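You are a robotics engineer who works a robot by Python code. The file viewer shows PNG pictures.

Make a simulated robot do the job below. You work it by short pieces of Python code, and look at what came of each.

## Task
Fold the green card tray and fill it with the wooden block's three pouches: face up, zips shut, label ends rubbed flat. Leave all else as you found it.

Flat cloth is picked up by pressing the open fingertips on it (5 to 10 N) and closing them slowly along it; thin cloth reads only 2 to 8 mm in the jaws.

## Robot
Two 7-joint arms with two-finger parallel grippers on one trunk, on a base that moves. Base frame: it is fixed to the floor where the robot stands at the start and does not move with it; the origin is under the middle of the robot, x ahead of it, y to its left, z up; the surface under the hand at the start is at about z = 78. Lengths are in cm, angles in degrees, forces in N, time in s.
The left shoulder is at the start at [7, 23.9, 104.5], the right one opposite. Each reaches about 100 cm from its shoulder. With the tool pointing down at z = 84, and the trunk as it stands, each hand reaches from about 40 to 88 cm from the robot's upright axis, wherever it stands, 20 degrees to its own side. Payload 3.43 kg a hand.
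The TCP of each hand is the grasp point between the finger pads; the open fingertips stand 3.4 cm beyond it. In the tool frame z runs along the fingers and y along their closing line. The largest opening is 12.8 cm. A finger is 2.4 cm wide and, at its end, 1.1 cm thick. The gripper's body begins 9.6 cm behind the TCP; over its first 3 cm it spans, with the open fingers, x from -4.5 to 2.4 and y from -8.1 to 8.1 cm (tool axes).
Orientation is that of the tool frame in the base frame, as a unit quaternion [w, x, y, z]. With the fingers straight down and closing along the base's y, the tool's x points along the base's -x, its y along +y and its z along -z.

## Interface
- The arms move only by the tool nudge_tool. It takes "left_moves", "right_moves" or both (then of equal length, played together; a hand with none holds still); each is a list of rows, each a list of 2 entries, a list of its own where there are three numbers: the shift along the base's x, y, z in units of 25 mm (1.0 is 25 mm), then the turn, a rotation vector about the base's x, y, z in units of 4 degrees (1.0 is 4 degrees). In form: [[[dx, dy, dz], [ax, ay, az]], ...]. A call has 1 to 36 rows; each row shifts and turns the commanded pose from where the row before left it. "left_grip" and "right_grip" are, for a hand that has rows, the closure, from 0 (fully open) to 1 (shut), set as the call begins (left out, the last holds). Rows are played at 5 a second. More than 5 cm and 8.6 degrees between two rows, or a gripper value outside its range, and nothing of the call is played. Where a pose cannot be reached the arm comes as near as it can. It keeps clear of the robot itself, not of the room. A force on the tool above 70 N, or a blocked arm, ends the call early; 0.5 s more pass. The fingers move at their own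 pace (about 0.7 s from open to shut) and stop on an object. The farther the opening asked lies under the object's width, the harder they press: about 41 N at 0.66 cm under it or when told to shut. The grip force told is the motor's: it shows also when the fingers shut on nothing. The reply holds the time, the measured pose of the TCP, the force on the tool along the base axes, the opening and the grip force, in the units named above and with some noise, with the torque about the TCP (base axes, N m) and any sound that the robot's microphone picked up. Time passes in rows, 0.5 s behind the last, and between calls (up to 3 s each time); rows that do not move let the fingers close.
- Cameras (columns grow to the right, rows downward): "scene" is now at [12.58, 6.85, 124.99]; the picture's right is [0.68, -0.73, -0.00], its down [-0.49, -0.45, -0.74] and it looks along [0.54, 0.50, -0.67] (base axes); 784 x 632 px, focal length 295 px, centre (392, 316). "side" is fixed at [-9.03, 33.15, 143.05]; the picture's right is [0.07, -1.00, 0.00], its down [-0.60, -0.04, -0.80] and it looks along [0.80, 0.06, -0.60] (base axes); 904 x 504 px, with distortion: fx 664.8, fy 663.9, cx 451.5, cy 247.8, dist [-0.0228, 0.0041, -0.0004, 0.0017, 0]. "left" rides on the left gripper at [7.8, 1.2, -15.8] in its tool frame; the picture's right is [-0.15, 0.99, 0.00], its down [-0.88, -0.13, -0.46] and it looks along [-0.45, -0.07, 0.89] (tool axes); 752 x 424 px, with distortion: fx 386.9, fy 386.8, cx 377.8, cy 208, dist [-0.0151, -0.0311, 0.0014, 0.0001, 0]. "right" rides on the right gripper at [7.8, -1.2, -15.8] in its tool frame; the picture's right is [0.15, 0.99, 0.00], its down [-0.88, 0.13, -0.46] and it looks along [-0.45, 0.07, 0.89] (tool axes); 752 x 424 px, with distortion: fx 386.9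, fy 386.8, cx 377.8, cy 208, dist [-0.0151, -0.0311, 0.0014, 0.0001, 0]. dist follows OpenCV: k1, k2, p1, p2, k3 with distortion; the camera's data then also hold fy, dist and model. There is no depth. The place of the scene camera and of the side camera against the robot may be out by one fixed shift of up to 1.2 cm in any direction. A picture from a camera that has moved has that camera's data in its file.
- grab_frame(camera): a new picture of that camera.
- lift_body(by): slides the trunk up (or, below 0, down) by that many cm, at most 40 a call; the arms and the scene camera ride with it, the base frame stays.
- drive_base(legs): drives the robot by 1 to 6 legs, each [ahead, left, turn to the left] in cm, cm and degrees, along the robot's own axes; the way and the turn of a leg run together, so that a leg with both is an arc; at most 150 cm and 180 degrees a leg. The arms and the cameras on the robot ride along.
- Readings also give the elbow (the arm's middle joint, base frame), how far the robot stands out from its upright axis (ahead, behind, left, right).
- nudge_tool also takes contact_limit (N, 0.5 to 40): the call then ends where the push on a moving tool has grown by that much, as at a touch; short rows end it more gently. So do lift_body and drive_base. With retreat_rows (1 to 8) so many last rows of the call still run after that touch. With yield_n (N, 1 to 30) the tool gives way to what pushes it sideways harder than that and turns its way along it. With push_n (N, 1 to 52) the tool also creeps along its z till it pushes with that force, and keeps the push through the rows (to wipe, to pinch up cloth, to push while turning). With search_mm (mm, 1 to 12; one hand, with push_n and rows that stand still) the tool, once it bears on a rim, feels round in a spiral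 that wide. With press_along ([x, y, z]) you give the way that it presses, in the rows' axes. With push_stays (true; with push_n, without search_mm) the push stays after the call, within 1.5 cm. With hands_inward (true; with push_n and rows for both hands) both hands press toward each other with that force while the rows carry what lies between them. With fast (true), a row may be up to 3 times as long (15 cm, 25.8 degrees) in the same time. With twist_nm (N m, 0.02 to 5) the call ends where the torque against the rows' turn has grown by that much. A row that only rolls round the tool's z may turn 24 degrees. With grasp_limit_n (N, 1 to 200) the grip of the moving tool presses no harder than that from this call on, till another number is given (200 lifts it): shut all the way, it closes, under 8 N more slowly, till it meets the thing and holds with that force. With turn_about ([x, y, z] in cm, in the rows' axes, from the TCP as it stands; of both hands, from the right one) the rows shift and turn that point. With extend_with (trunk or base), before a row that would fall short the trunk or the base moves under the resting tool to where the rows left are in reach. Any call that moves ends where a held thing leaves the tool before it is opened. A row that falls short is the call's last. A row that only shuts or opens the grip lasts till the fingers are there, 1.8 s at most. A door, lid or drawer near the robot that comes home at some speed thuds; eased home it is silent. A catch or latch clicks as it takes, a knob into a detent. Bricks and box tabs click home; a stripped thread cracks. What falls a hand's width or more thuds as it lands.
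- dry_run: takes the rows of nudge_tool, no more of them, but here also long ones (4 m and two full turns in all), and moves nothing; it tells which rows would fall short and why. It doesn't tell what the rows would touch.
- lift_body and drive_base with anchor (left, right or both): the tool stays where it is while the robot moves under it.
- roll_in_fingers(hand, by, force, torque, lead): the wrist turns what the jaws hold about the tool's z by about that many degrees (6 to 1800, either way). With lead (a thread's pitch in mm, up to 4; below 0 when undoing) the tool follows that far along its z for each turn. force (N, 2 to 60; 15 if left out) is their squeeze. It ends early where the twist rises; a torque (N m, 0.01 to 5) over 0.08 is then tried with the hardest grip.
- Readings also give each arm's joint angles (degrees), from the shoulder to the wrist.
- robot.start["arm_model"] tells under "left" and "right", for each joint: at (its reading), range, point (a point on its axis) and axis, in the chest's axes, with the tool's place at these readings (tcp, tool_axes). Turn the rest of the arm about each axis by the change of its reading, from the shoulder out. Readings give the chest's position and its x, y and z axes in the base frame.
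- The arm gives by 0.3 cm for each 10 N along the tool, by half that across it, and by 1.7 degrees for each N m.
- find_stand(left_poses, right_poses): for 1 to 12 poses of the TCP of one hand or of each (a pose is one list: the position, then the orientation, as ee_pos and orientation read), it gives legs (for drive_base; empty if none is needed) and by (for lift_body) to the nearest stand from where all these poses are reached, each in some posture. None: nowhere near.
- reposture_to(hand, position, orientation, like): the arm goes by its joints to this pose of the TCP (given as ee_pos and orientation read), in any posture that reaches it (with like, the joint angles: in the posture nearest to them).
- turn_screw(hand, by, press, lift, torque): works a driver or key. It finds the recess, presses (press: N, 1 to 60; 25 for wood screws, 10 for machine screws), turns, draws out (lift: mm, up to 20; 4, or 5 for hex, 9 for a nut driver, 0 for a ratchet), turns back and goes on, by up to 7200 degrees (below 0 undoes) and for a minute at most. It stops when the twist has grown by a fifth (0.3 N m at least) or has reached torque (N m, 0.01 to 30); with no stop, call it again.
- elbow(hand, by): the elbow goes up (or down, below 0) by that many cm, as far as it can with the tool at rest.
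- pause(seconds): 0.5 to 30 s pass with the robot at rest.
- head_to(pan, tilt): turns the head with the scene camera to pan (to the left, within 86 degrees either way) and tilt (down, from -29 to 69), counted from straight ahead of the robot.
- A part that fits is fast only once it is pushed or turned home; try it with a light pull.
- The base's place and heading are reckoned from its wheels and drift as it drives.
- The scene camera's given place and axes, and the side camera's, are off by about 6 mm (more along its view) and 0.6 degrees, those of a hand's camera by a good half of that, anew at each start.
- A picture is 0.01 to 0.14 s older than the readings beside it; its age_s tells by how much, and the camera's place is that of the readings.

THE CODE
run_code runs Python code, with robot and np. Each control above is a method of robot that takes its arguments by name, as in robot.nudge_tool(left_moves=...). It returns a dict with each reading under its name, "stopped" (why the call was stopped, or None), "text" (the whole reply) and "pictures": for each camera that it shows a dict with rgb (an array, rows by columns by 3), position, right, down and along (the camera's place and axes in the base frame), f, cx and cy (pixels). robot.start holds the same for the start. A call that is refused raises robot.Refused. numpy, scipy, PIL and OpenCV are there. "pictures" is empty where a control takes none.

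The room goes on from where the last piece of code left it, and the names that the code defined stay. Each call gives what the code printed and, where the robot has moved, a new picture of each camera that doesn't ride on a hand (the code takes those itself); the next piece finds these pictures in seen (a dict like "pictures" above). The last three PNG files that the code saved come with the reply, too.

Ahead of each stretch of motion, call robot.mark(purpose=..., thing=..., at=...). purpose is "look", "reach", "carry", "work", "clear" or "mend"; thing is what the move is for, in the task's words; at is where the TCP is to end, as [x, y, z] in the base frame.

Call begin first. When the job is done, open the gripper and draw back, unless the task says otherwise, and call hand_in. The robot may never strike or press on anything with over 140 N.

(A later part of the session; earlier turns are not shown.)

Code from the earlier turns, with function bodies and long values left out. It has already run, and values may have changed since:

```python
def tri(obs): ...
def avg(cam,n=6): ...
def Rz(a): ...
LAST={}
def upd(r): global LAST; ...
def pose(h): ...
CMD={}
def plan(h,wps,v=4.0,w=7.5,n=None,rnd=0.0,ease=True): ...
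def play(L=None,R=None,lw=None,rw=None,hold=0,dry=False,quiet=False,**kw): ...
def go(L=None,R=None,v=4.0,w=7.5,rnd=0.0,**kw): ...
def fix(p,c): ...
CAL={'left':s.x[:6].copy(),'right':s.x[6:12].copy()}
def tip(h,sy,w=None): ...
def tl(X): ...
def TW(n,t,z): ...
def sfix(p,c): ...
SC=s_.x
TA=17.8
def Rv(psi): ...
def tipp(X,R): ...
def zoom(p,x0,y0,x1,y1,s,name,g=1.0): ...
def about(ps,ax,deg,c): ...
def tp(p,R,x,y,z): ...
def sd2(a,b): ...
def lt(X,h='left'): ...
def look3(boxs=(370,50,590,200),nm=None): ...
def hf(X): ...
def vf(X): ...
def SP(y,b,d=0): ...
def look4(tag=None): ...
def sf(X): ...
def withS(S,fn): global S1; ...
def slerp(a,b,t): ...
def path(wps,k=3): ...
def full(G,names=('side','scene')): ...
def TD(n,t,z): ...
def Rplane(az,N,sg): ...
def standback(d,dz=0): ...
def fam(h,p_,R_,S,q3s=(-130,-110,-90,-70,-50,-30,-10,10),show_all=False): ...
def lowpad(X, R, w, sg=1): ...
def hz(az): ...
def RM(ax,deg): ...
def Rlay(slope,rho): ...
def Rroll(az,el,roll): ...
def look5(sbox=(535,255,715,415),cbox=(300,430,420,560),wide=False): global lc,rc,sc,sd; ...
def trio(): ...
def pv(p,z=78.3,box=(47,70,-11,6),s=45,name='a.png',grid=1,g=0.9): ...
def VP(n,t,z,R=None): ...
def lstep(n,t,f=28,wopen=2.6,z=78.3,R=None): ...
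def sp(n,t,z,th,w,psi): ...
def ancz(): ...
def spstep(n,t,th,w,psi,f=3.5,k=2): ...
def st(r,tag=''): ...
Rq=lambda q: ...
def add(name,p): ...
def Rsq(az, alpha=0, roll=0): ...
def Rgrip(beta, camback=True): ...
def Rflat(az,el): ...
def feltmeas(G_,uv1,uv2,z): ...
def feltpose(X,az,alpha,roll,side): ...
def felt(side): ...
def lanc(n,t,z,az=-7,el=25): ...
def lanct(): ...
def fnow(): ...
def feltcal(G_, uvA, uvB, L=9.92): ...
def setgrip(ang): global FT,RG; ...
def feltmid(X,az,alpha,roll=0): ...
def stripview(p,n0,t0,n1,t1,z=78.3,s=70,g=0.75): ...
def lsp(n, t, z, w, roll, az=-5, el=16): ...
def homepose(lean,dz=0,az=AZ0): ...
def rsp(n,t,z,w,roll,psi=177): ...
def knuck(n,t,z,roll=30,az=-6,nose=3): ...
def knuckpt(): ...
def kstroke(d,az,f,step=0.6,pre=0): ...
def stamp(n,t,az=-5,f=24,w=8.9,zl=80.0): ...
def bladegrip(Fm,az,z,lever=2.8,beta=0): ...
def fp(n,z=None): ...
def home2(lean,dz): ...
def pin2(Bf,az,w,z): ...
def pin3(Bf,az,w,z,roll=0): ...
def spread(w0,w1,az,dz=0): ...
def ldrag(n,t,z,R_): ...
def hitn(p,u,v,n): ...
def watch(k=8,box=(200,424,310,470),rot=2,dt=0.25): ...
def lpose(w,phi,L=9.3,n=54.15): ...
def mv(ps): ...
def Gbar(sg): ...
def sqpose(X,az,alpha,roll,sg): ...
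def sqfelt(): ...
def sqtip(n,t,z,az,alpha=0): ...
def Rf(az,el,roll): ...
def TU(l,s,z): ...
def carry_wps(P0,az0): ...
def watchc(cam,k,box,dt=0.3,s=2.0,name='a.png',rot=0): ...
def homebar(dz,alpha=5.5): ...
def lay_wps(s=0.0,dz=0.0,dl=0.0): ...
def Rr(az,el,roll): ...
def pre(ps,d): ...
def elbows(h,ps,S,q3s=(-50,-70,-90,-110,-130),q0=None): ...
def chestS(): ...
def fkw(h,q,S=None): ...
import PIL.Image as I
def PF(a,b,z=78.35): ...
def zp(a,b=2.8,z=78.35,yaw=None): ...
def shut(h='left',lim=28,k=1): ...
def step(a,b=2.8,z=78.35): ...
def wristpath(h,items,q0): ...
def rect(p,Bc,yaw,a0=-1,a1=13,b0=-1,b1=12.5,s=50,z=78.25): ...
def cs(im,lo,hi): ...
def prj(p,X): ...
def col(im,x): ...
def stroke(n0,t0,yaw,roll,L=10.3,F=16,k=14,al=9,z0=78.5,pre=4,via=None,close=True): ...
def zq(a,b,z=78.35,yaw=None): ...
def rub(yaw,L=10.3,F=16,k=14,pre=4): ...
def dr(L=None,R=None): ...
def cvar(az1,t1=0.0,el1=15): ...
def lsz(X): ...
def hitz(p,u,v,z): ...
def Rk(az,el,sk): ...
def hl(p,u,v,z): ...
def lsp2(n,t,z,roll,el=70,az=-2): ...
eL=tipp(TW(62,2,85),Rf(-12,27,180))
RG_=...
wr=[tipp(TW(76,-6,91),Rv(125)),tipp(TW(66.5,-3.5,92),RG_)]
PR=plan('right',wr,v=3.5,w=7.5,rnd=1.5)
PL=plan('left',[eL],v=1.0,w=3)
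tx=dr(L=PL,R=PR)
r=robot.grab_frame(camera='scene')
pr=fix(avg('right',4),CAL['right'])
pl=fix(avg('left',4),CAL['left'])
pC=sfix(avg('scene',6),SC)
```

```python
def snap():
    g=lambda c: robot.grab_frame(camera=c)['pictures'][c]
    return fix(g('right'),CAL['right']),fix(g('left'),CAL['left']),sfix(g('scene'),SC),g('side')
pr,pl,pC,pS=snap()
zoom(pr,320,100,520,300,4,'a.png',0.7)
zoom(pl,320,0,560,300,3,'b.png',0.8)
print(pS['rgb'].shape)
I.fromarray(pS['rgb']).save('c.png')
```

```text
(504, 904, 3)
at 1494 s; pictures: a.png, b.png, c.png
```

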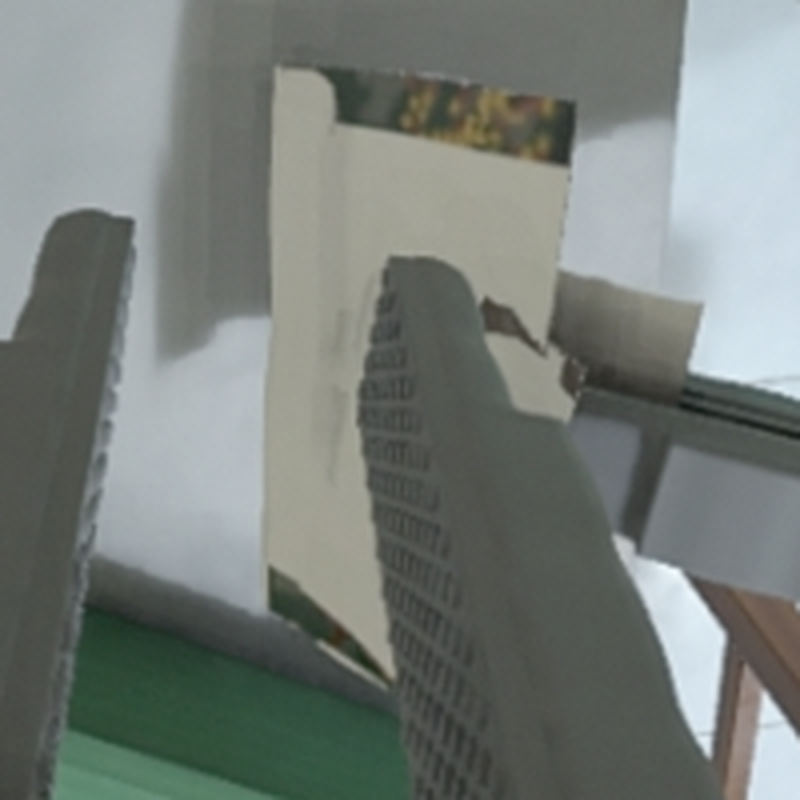

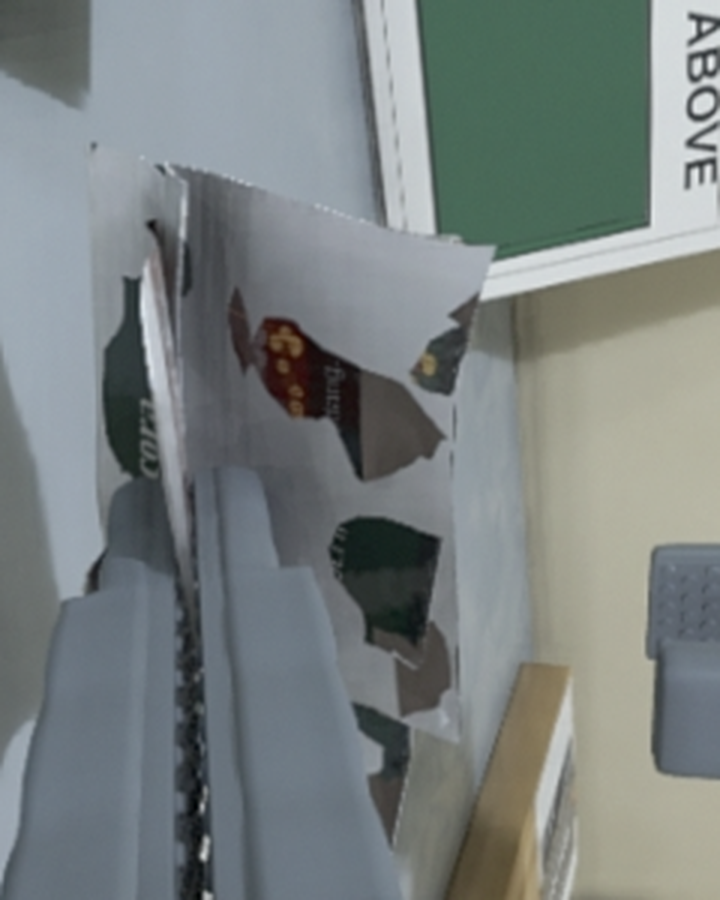

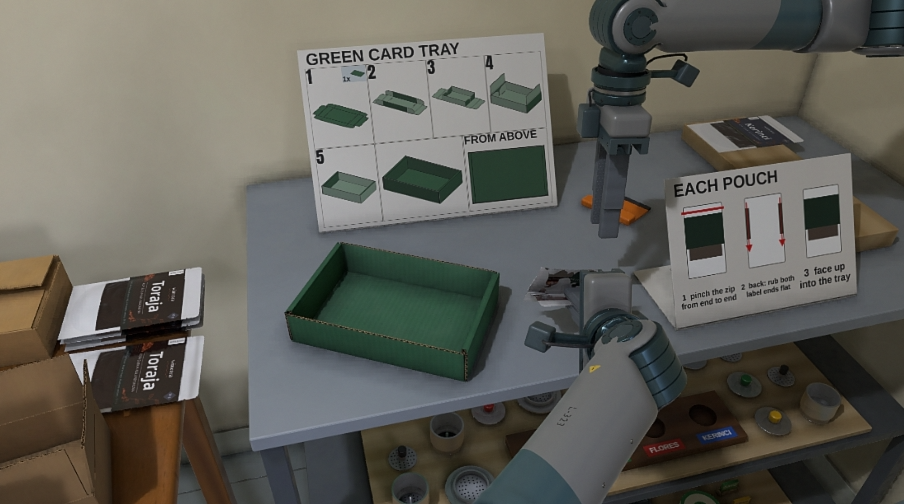

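```python
X,e=tri([(pr,463.75,125),(pl,472.7,246.7)]); print('top right',tl(X).round(1),e)
X,e=tri([(pl,320+493/3,246/3),(pS,547,268)]); print('top left',tl(X).round(1),e)
for z in (79,81,83,85,87): print(z,tl(hitz(pr,463.75,125,z)).round(1),tl(hitz(pr,388.75,117,z)).round(1),tl(hitz(pr,320+700/4,100+302/4,z)).round(1),tl(hitz(pr,320+560/4,100+272/4,z)).round(1))
zoom(pC,290,430,380,500,9,'c.png',0.8)
zoom(pS,500,240,640,330,6,'b.png',0.8)
```

```text
top right [61.9 -4.1 88.9] [1.47, 1.47]
top left [62.   7.  90.4] [0.03, 0.03]
79 [ 54.  -19.3  79. ] [ 59.8 -22.6  79. ] [ 52.5 -13.3  79. ] [ 55.4 -15.5  79. ]
81 [ 54.5 -20.2  81. ] [ 59.9 -23.3  81. ] [ 53.  -14.6  81. ] [ 55.8 -16.6  81. ]
83 [ 55. -21.  83.] [ 60.  -23.9  83. ] [ 53.6 -15.8  83. ] [ 56.2 -17.7  83. ]
85 [ 55.4 -21.9  85. ] [ 60.2 -24.5  85. ] [ 54.2 -17.   85. ] [ 56.6 -18.8  85. ]
87 [ 55.9 -22.7  87. ] [ 60.3 -25.2  87. ] [ 54.8 -18.2  87. ] [ 57.  -19.9  87. ]
at 1494 s; pictures: c.png, b.png
```

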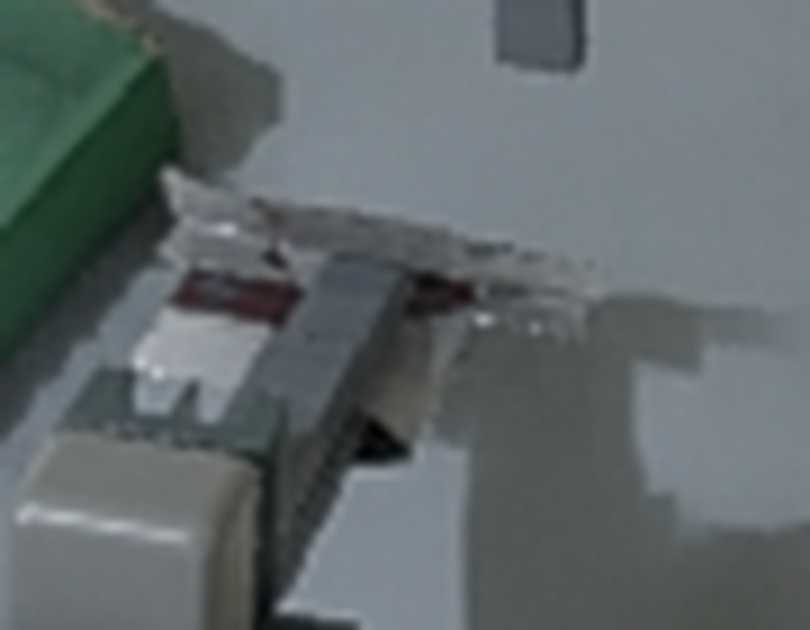

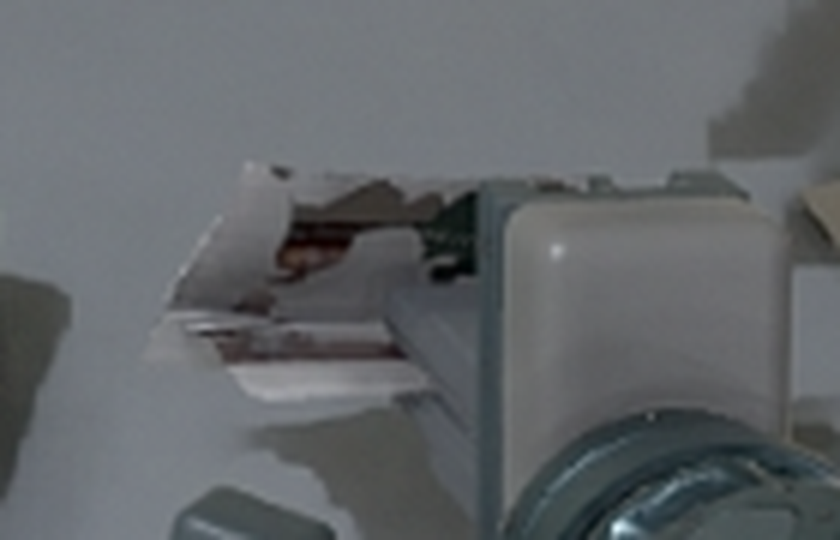

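```python
for z in (79,81,83,85,87,89): print(z,np.round(hitz(pr,463.75,125,z),1),np.round(hitz(pr,388.75,117,z),1),np.round(hitz(pr,320+700/4,100+302/4,z),1),np.round(hitz(pr,320+560/4,100+272/4,z),1))
for z in (80,85,89): print(z,np.round(hitz(pC,290+595/9,430+262/9,z),1),np.round(hitz(pC,290+585/9,430+335/9,z),1),np.round(hitz(pC,290+475/9,430+295/9,z),1))
print(tl(pr['position']))
print((Rz(TA).T@pose('right')[1]).round(2))
```

```text
79 [57.3 -1.9 79. ] [63.9 -3.3 79. ] [54.   3.3 79. ] [57.5  2.1 79. ]
81 [58.  -2.6 81. ] [64.2 -3.8 81. ] [55.   2.3 81. ] [58.2  1.2 81. ]
83 [58.7 -3.2 83. ] [64.5 -4.4 83. ] [55.9  1.4 83. ] [58.9  0.3 83. ]
85 [59.5 -3.9 85. ] [64.8 -5.  85. ] [56.8  0.4 85. ] [59.6 -0.6 85. ]
87 [60.2 -4.5 87. ] [65.1 -5.5 87. ] [57.7 -0.6 87. ] [60.3 -1.5 87. ]
89 [60.9 -5.2 89. ] [65.4 -6.1 89. ] [58.6 -1.6 89. ] [61.  -2.4 89. ]
80 [65.2 -4.  80. ] [63.  -3.8 80. ] [64.3 -0.5 80. ]
85 [62.2 -4.5 85. ] [60.1 -4.3 85. ] [61.4 -1.2 85. ]
89 [59.8 -4.8 89. ] [57.8 -4.7 89. ] [59.1 -1.7 89. ]
[ 68.65 -12.27 110.72]
[[-0.21 -0.97 -0.14]
 [-0.98  0.21  0.04]
 [-0.    0.15 -0.99]]
at 1494 s; pictures: none, as the robot has not moved
```

```python
RG_=CMD['right'][1]
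robot.mark(purpose='mend',thing='Gayo pouch',at=list(tipp(TW(62,-3.8,85.7),RG_)[0]))
P=[tipp(TW(62.4,-3.9,91.6),RG_),tipp(TW(62.0,-3.9,85.6),RG_)]
print(dr(R=P))
r=go(R=P,v=2.0,rnd=1.0,rw=6.0,quiet=True); st(r)
pr=fix(robot.grab_frame(camera='right')['pictures']['right'],CAL['right'])
I.fromarray(pr['rgb']).save('a.png')
```

```text
every row is in reach
 1495.8 L w 0.18 g 5.4 F [-0.09 -0.29 -0.3 ] | R F [0.31 0.32 1.  ] T [-0.02 -0.02 -0.04] [64.86 -4.46 85.16] [59.02 -3.2  86.05] None
at 1496 s; pictures: scene, side, a.png
```

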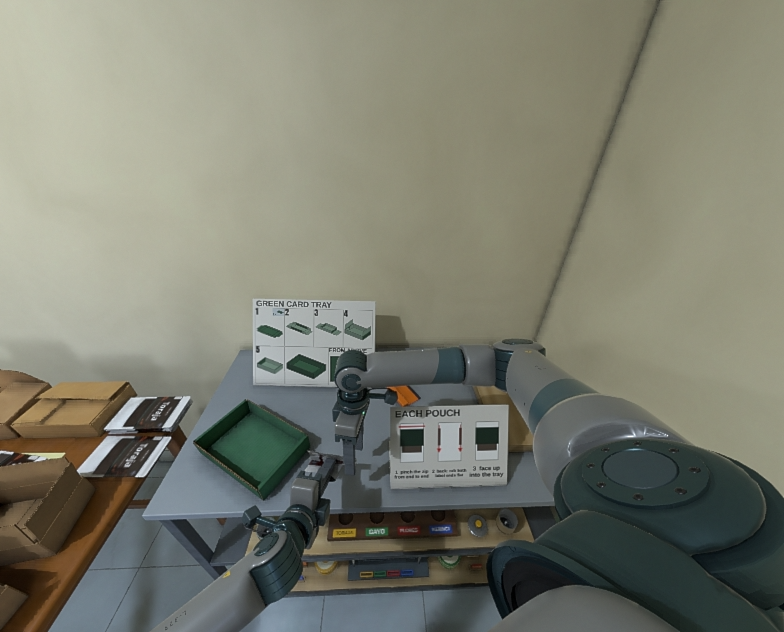

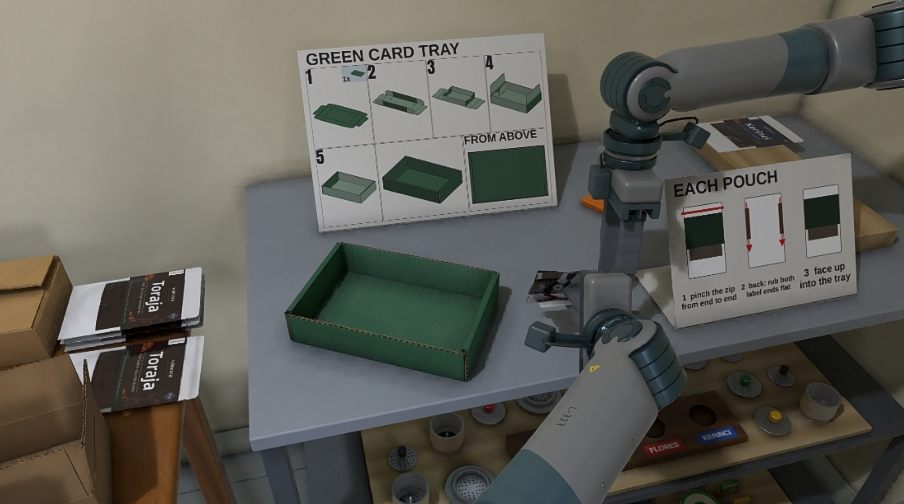

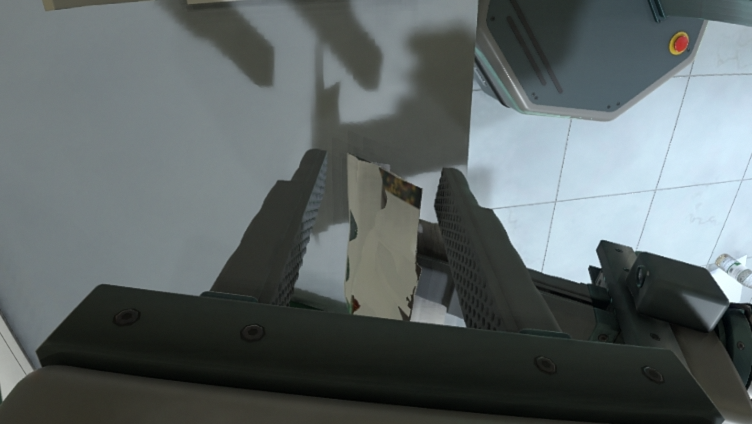

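```python
r=play(R=[CMD['right']],hold=7,rw=0,grasp_limit_n=6,quiet=True); st(r); print(r['right_gripper_width'],r['right_grip_force'])
pr,pl,pC,pS=snap()
zoom(pr,280,80,520,320,3,'a.png',0.7)
zoom(pl,300,0,600,330,3,'b.png',0.8)
```

```text
1505.0 L w 0.19 g 5.6 F [-0.03  0.22  0.4 ] | R F [1.04 0.61 0.6 ] T [ 0.02 -0.01 -0.01] [62.04 -3.87 85.56] [61.86 -3.83 85.59] None
0.19 19.1
at 1507 s; pictures: scene, side, a.png, b.png
```

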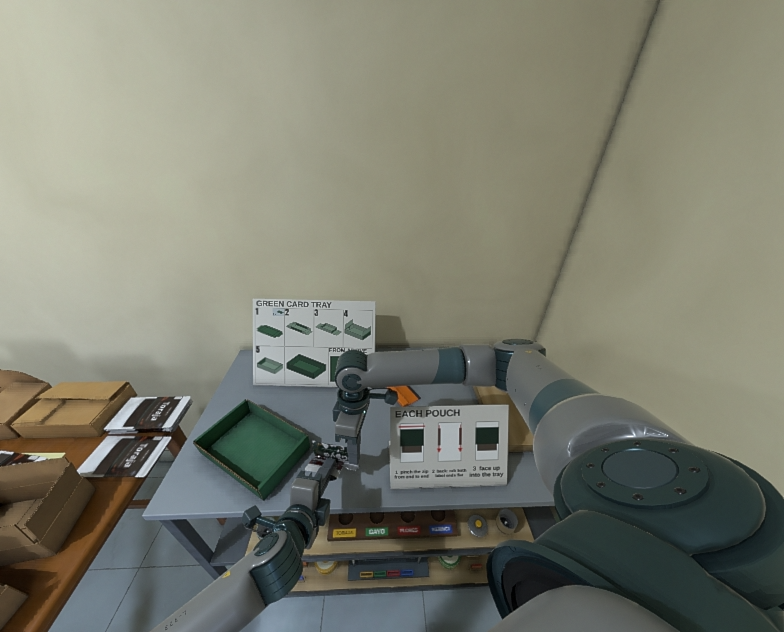

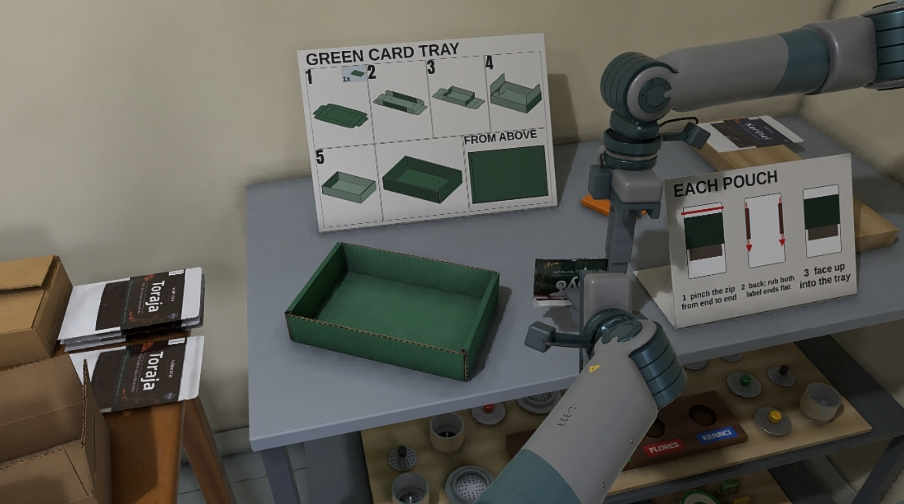

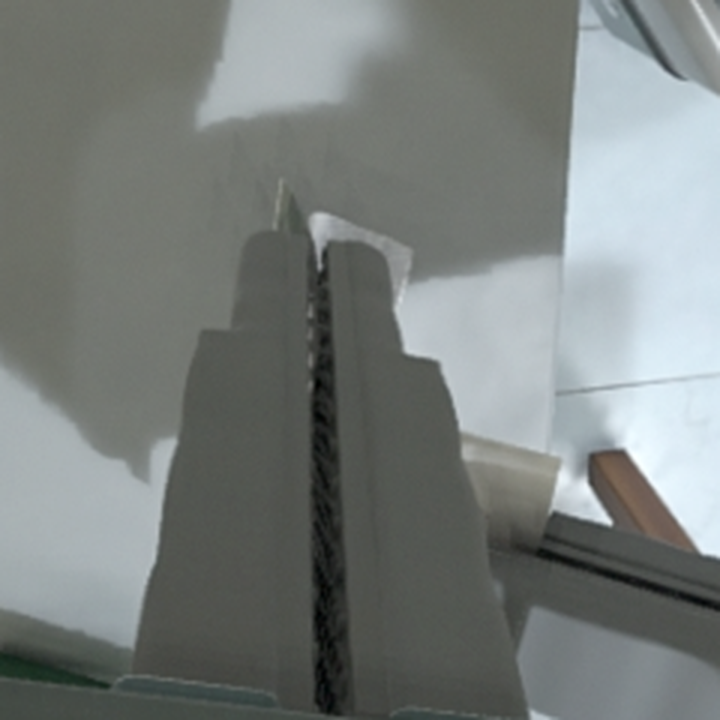

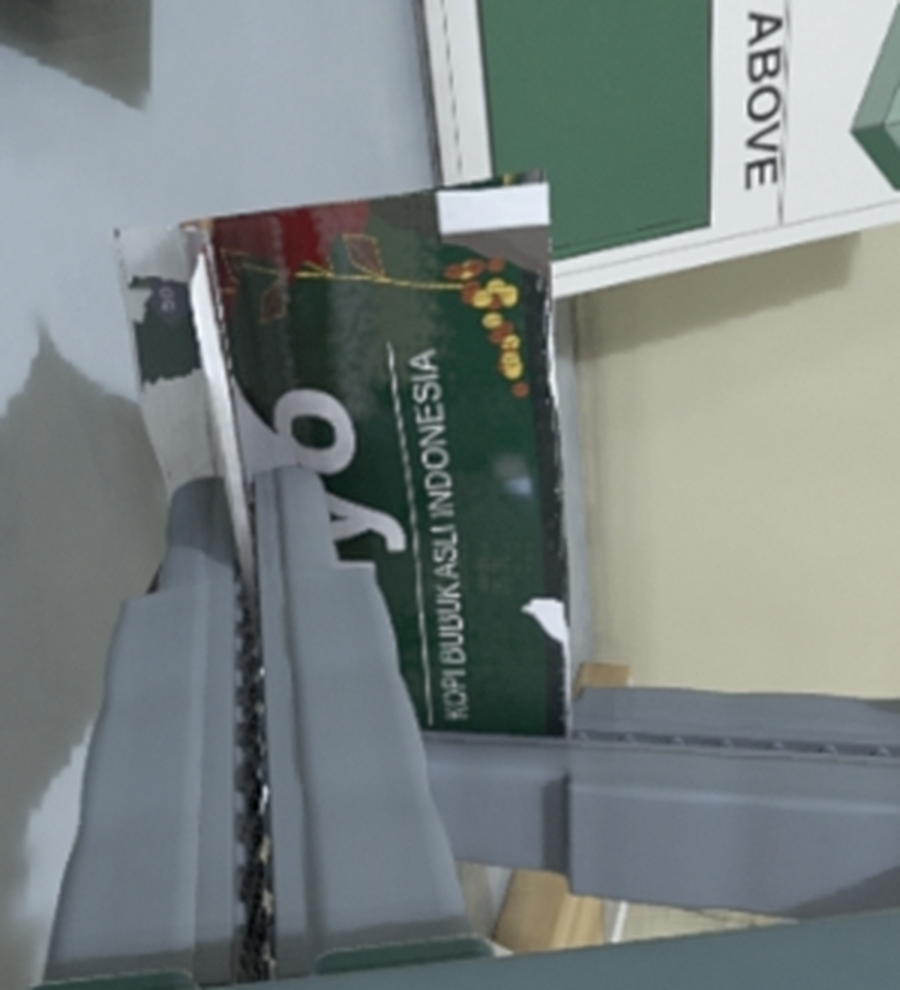

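```python
P=[tipp(TW(54,3.7,87.5),Rf(-12,25,180)),tipp(TW(46,6,91),Rf(-12,20,180))]
print(dr(L=P))
robot.mark(purpose='mend',thing='Flores pouch',at=list(P[-1][0]))
r=go(L=P,v=1.0,rnd=2.0,quiet=True,contact_limit=10); st(r); print(r['right_gripper_width'],r['right_grip_force'],tl(tip('left',1)))
pr,pl,pC,pS=snap()
I.fromarray(pr['rgb']).save('a.png'); I.fromarray(pl['rgb']).save('b.png')
zoom(pC,270,420,390,510,8,'c.png',0.8)
```

```text
every row is in reach
 1517.7 L w 0.18 g 5.4 F [ 4.13 -1.85 -1.9 ] | R F [-3.94  2.11  1.6 ] T [0.07 0.08 0.11] [61.89 -3.67 85.6 ] [61.67 -3.63 85.64] None
0.23 18.8 [46.29  5.91 91.04]
at 1519 s; pictures: scene, side, a.png, b.png, c.png
```

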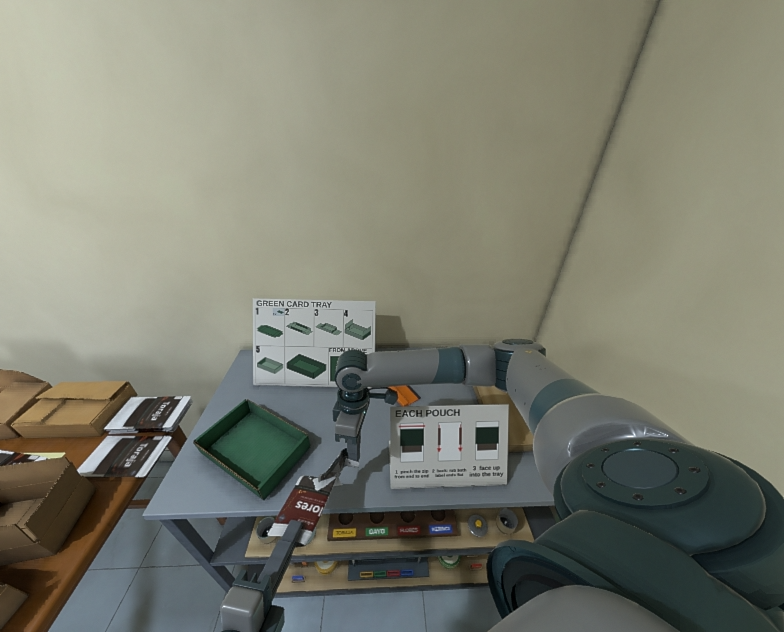

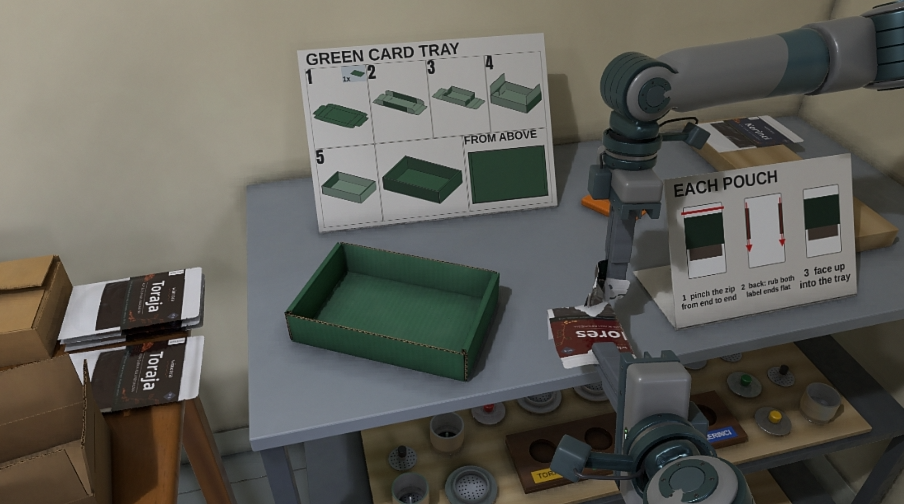

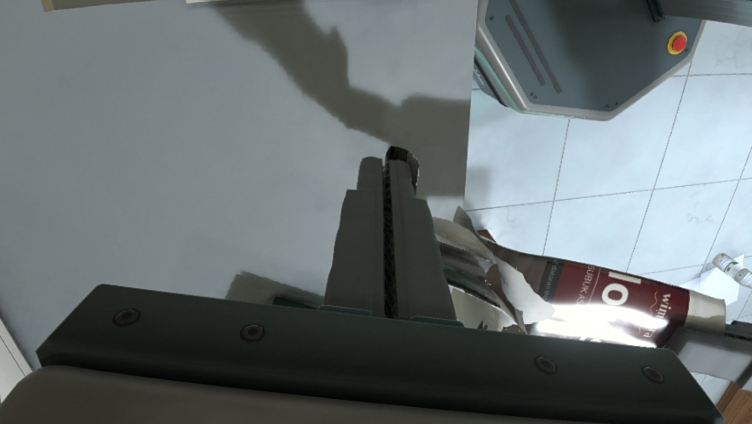

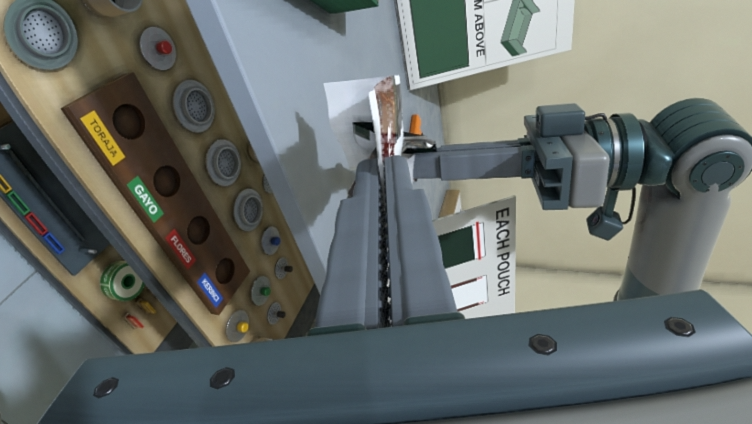

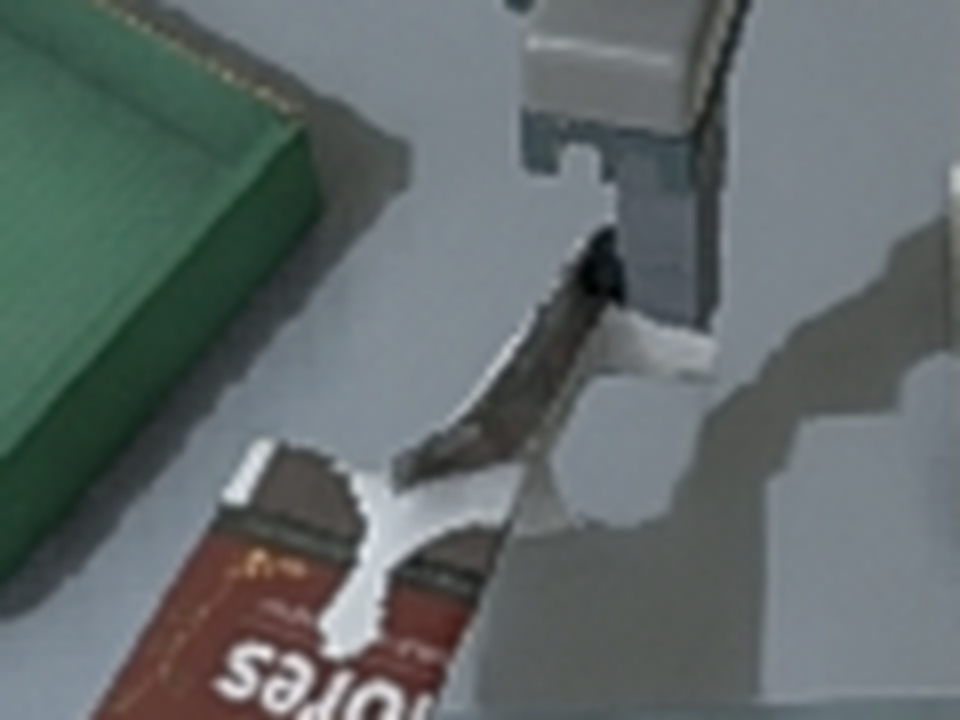

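```python
pr,pl,pC,pS=snap()
zoom(pr,380,130,752,400,2.8,'a.png',0.8)
zoom(pl,300,50,470,230,5,'b.png',0.8)
zoom(pS,520,230,680,390,6,'c.png',0.8)
r=upd(robot.pause(seconds=0.5)); st(r)
```

```text
1525.1 L w 0.18 g 5.5 F [ 0.79  0.17 -0.9 ] | R F [-0.45  0.88  0.3 ] T [0.01 0.02 0.03] [62.08 -3.92 85.48] [61.91 -3.88 85.51] None
at 1525 s; pictures: scene, side, a.png, b.png, c.png
```

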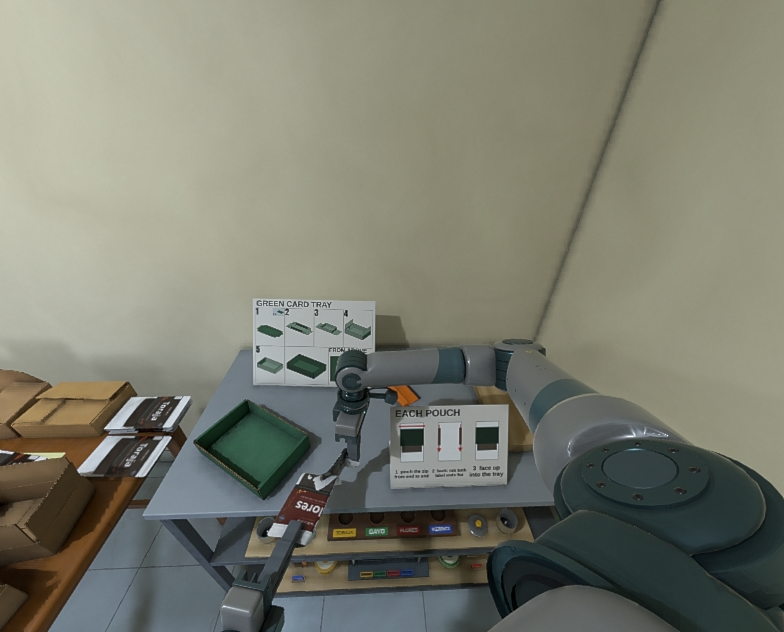

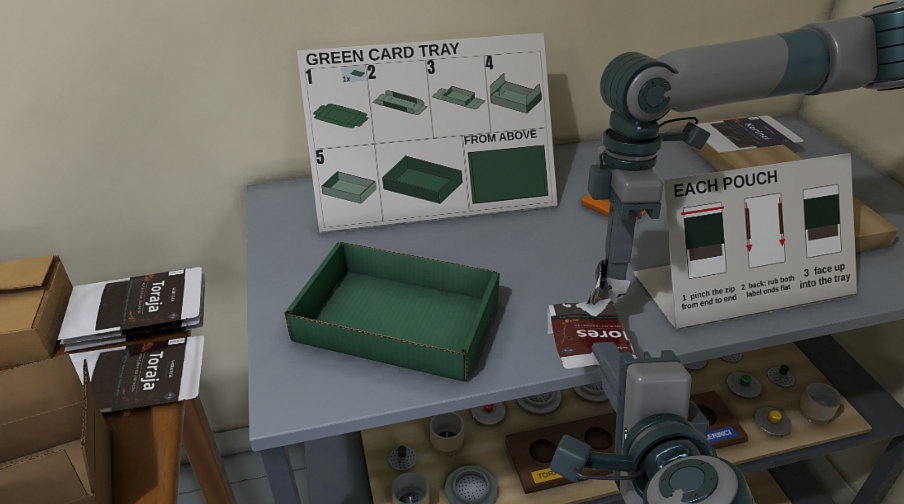

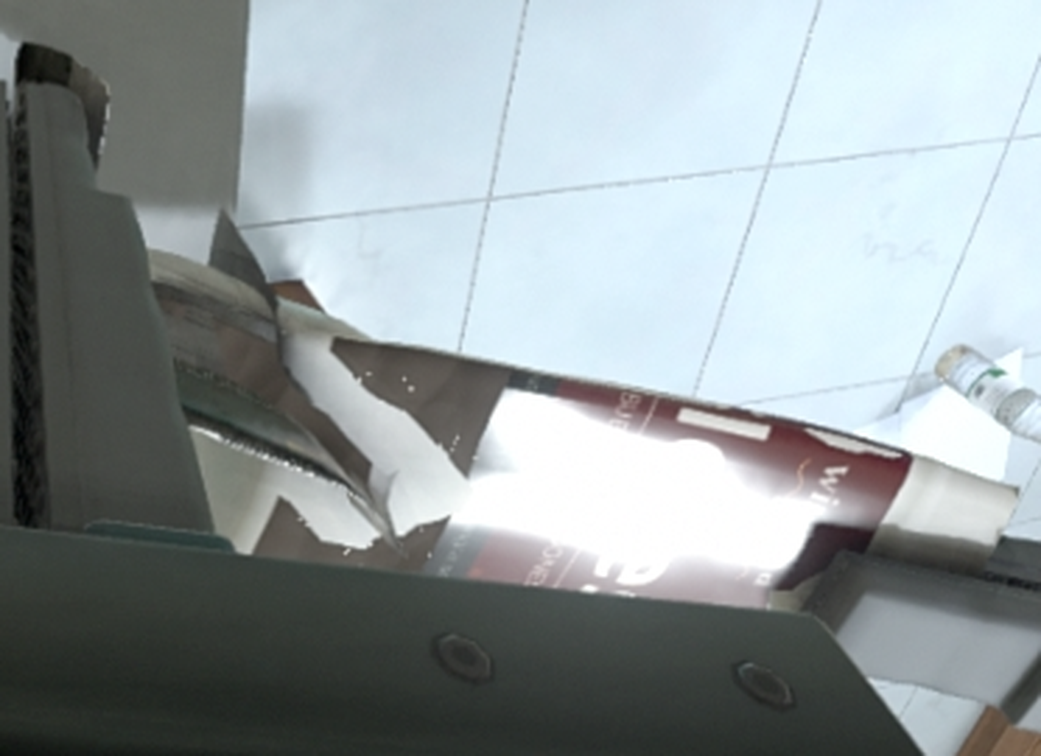

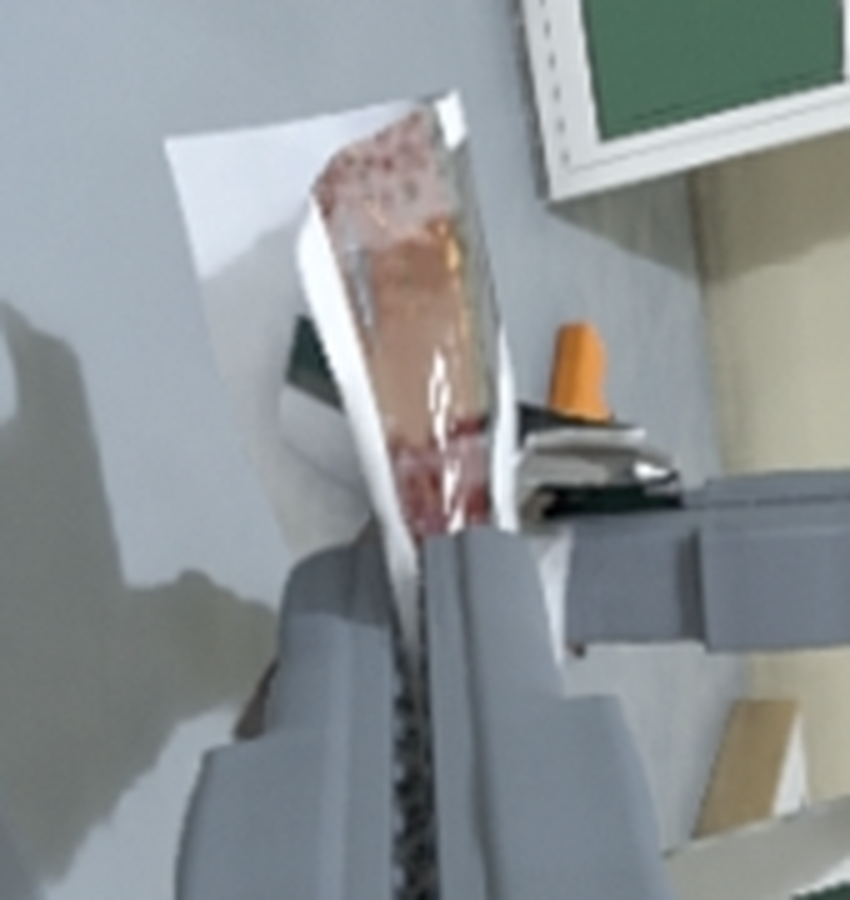

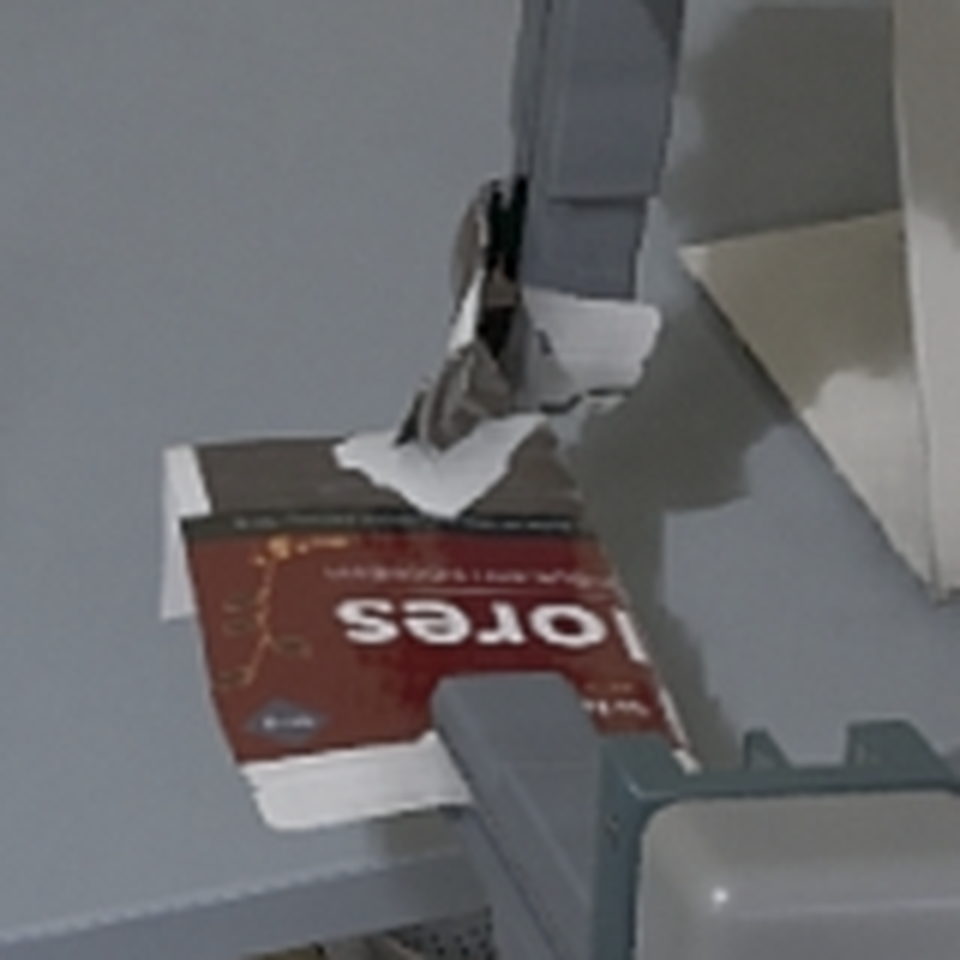

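```python
P=[tipp(TW(70,-5,87),RG_)]
print(dr(R=P))
robot.mark(purpose='mend',thing='Gayo pouch',at=list(P[-1][0]))
r=go(R=P,v=0.45,quiet=True,contact_limit=6); st(r); print(r['right_gripper_width'],r['right_grip_force'],tl(tip('left',1)))
pr,pl,pC,pS=snap()
zoom(pr,330,100,752,400,2.4,'a.png',0.8)
zoom(pl,280,30,470,230,5,'b.png',0.8)
zoom(pS,520,210,700,390,5,'c.png',0.8)
```

```text
every row is in reach
 1533.4 L w 0.18 g 5.8 F [ 0.49 -1.1  -0.1 ] | R F [-0.56 -0.45 -0.3 ] T [0.01 0.02 0.02] [70.04 -4.93 87.01] [69.87 -4.89 87.04] None
0.18 18.3 [46.1   6.03 91.05]
at 1535 s; pictures: scene, side, a.png, b.png, c.png
```

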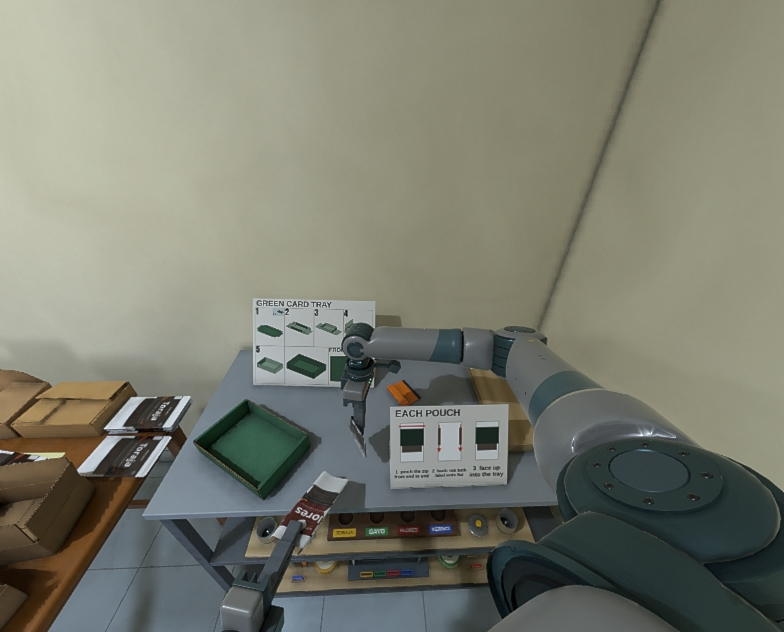

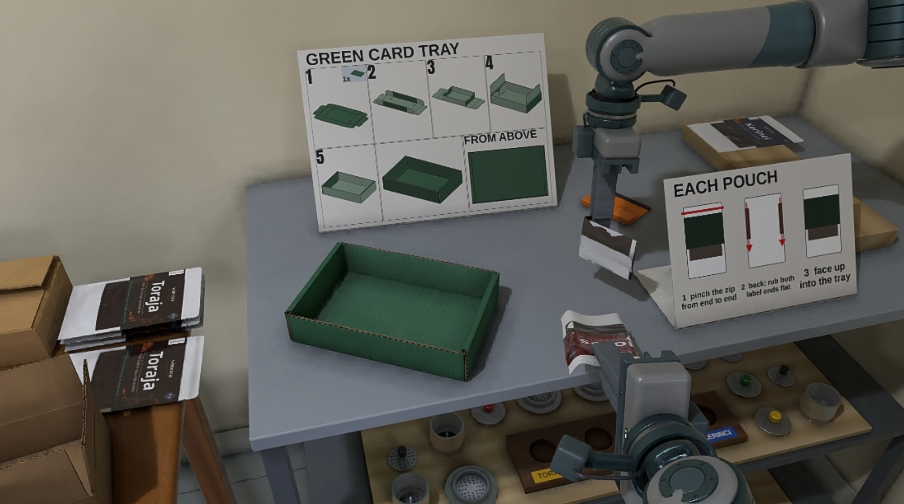

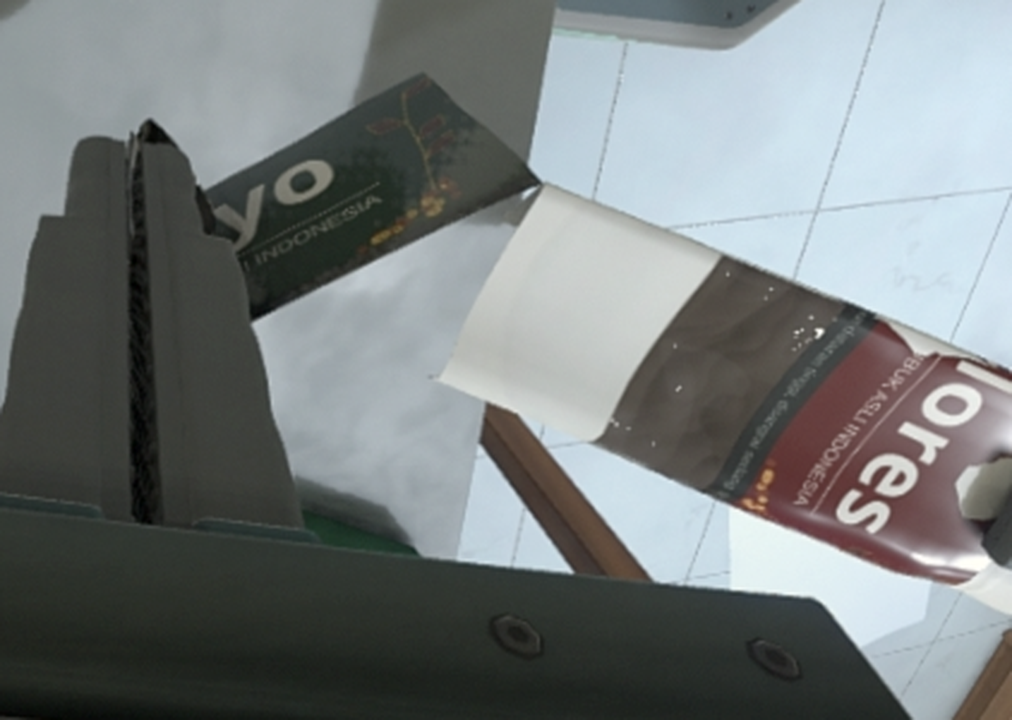

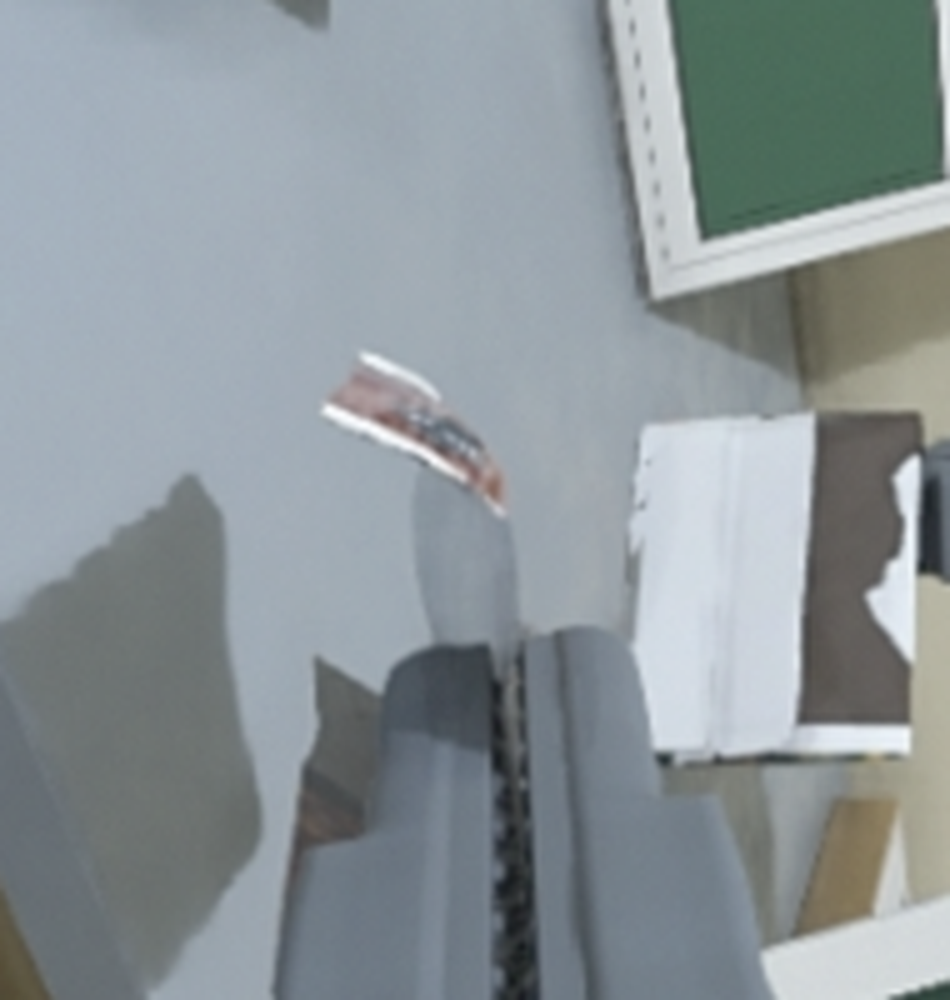

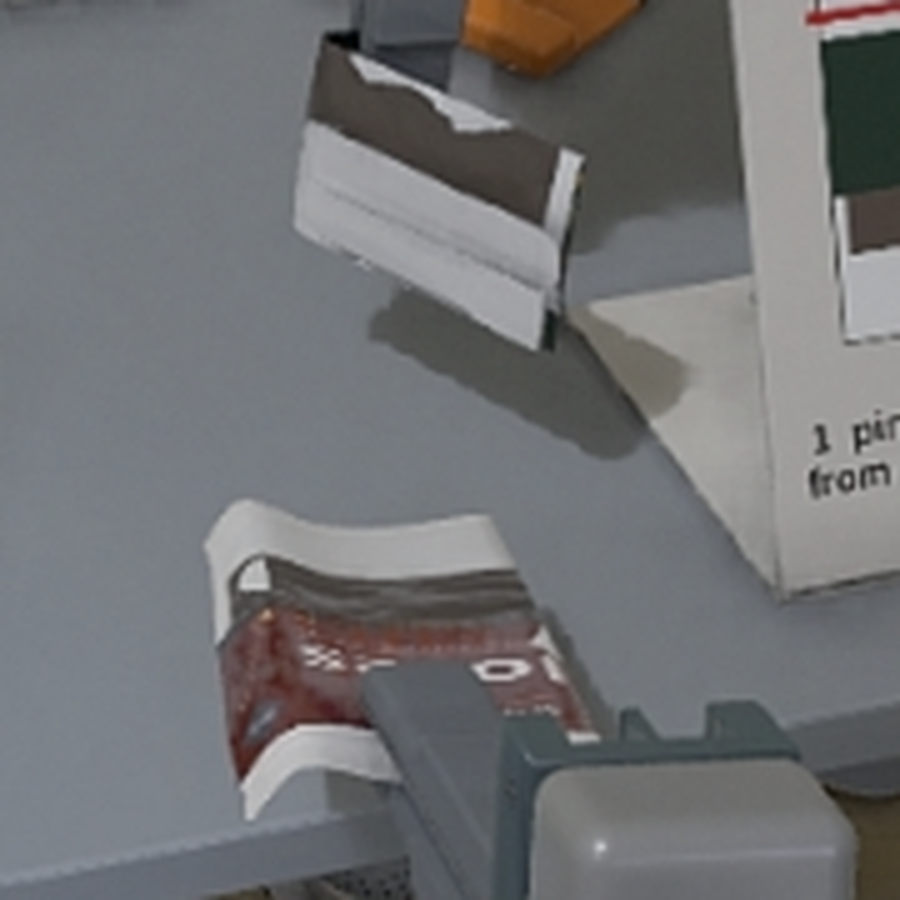

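```python
pr,pl,pC,pS=snap()
zoom(pr,280,80,600,340,3,'a.png',0.7)
zoom(pl,330,70,520,230,5,'b.png',0.8)
zoom(pS,540,190,680,310,7,'c.png',0.8)
```

```text
at 1539 s; pictures: a.png, b.png, c.png
```

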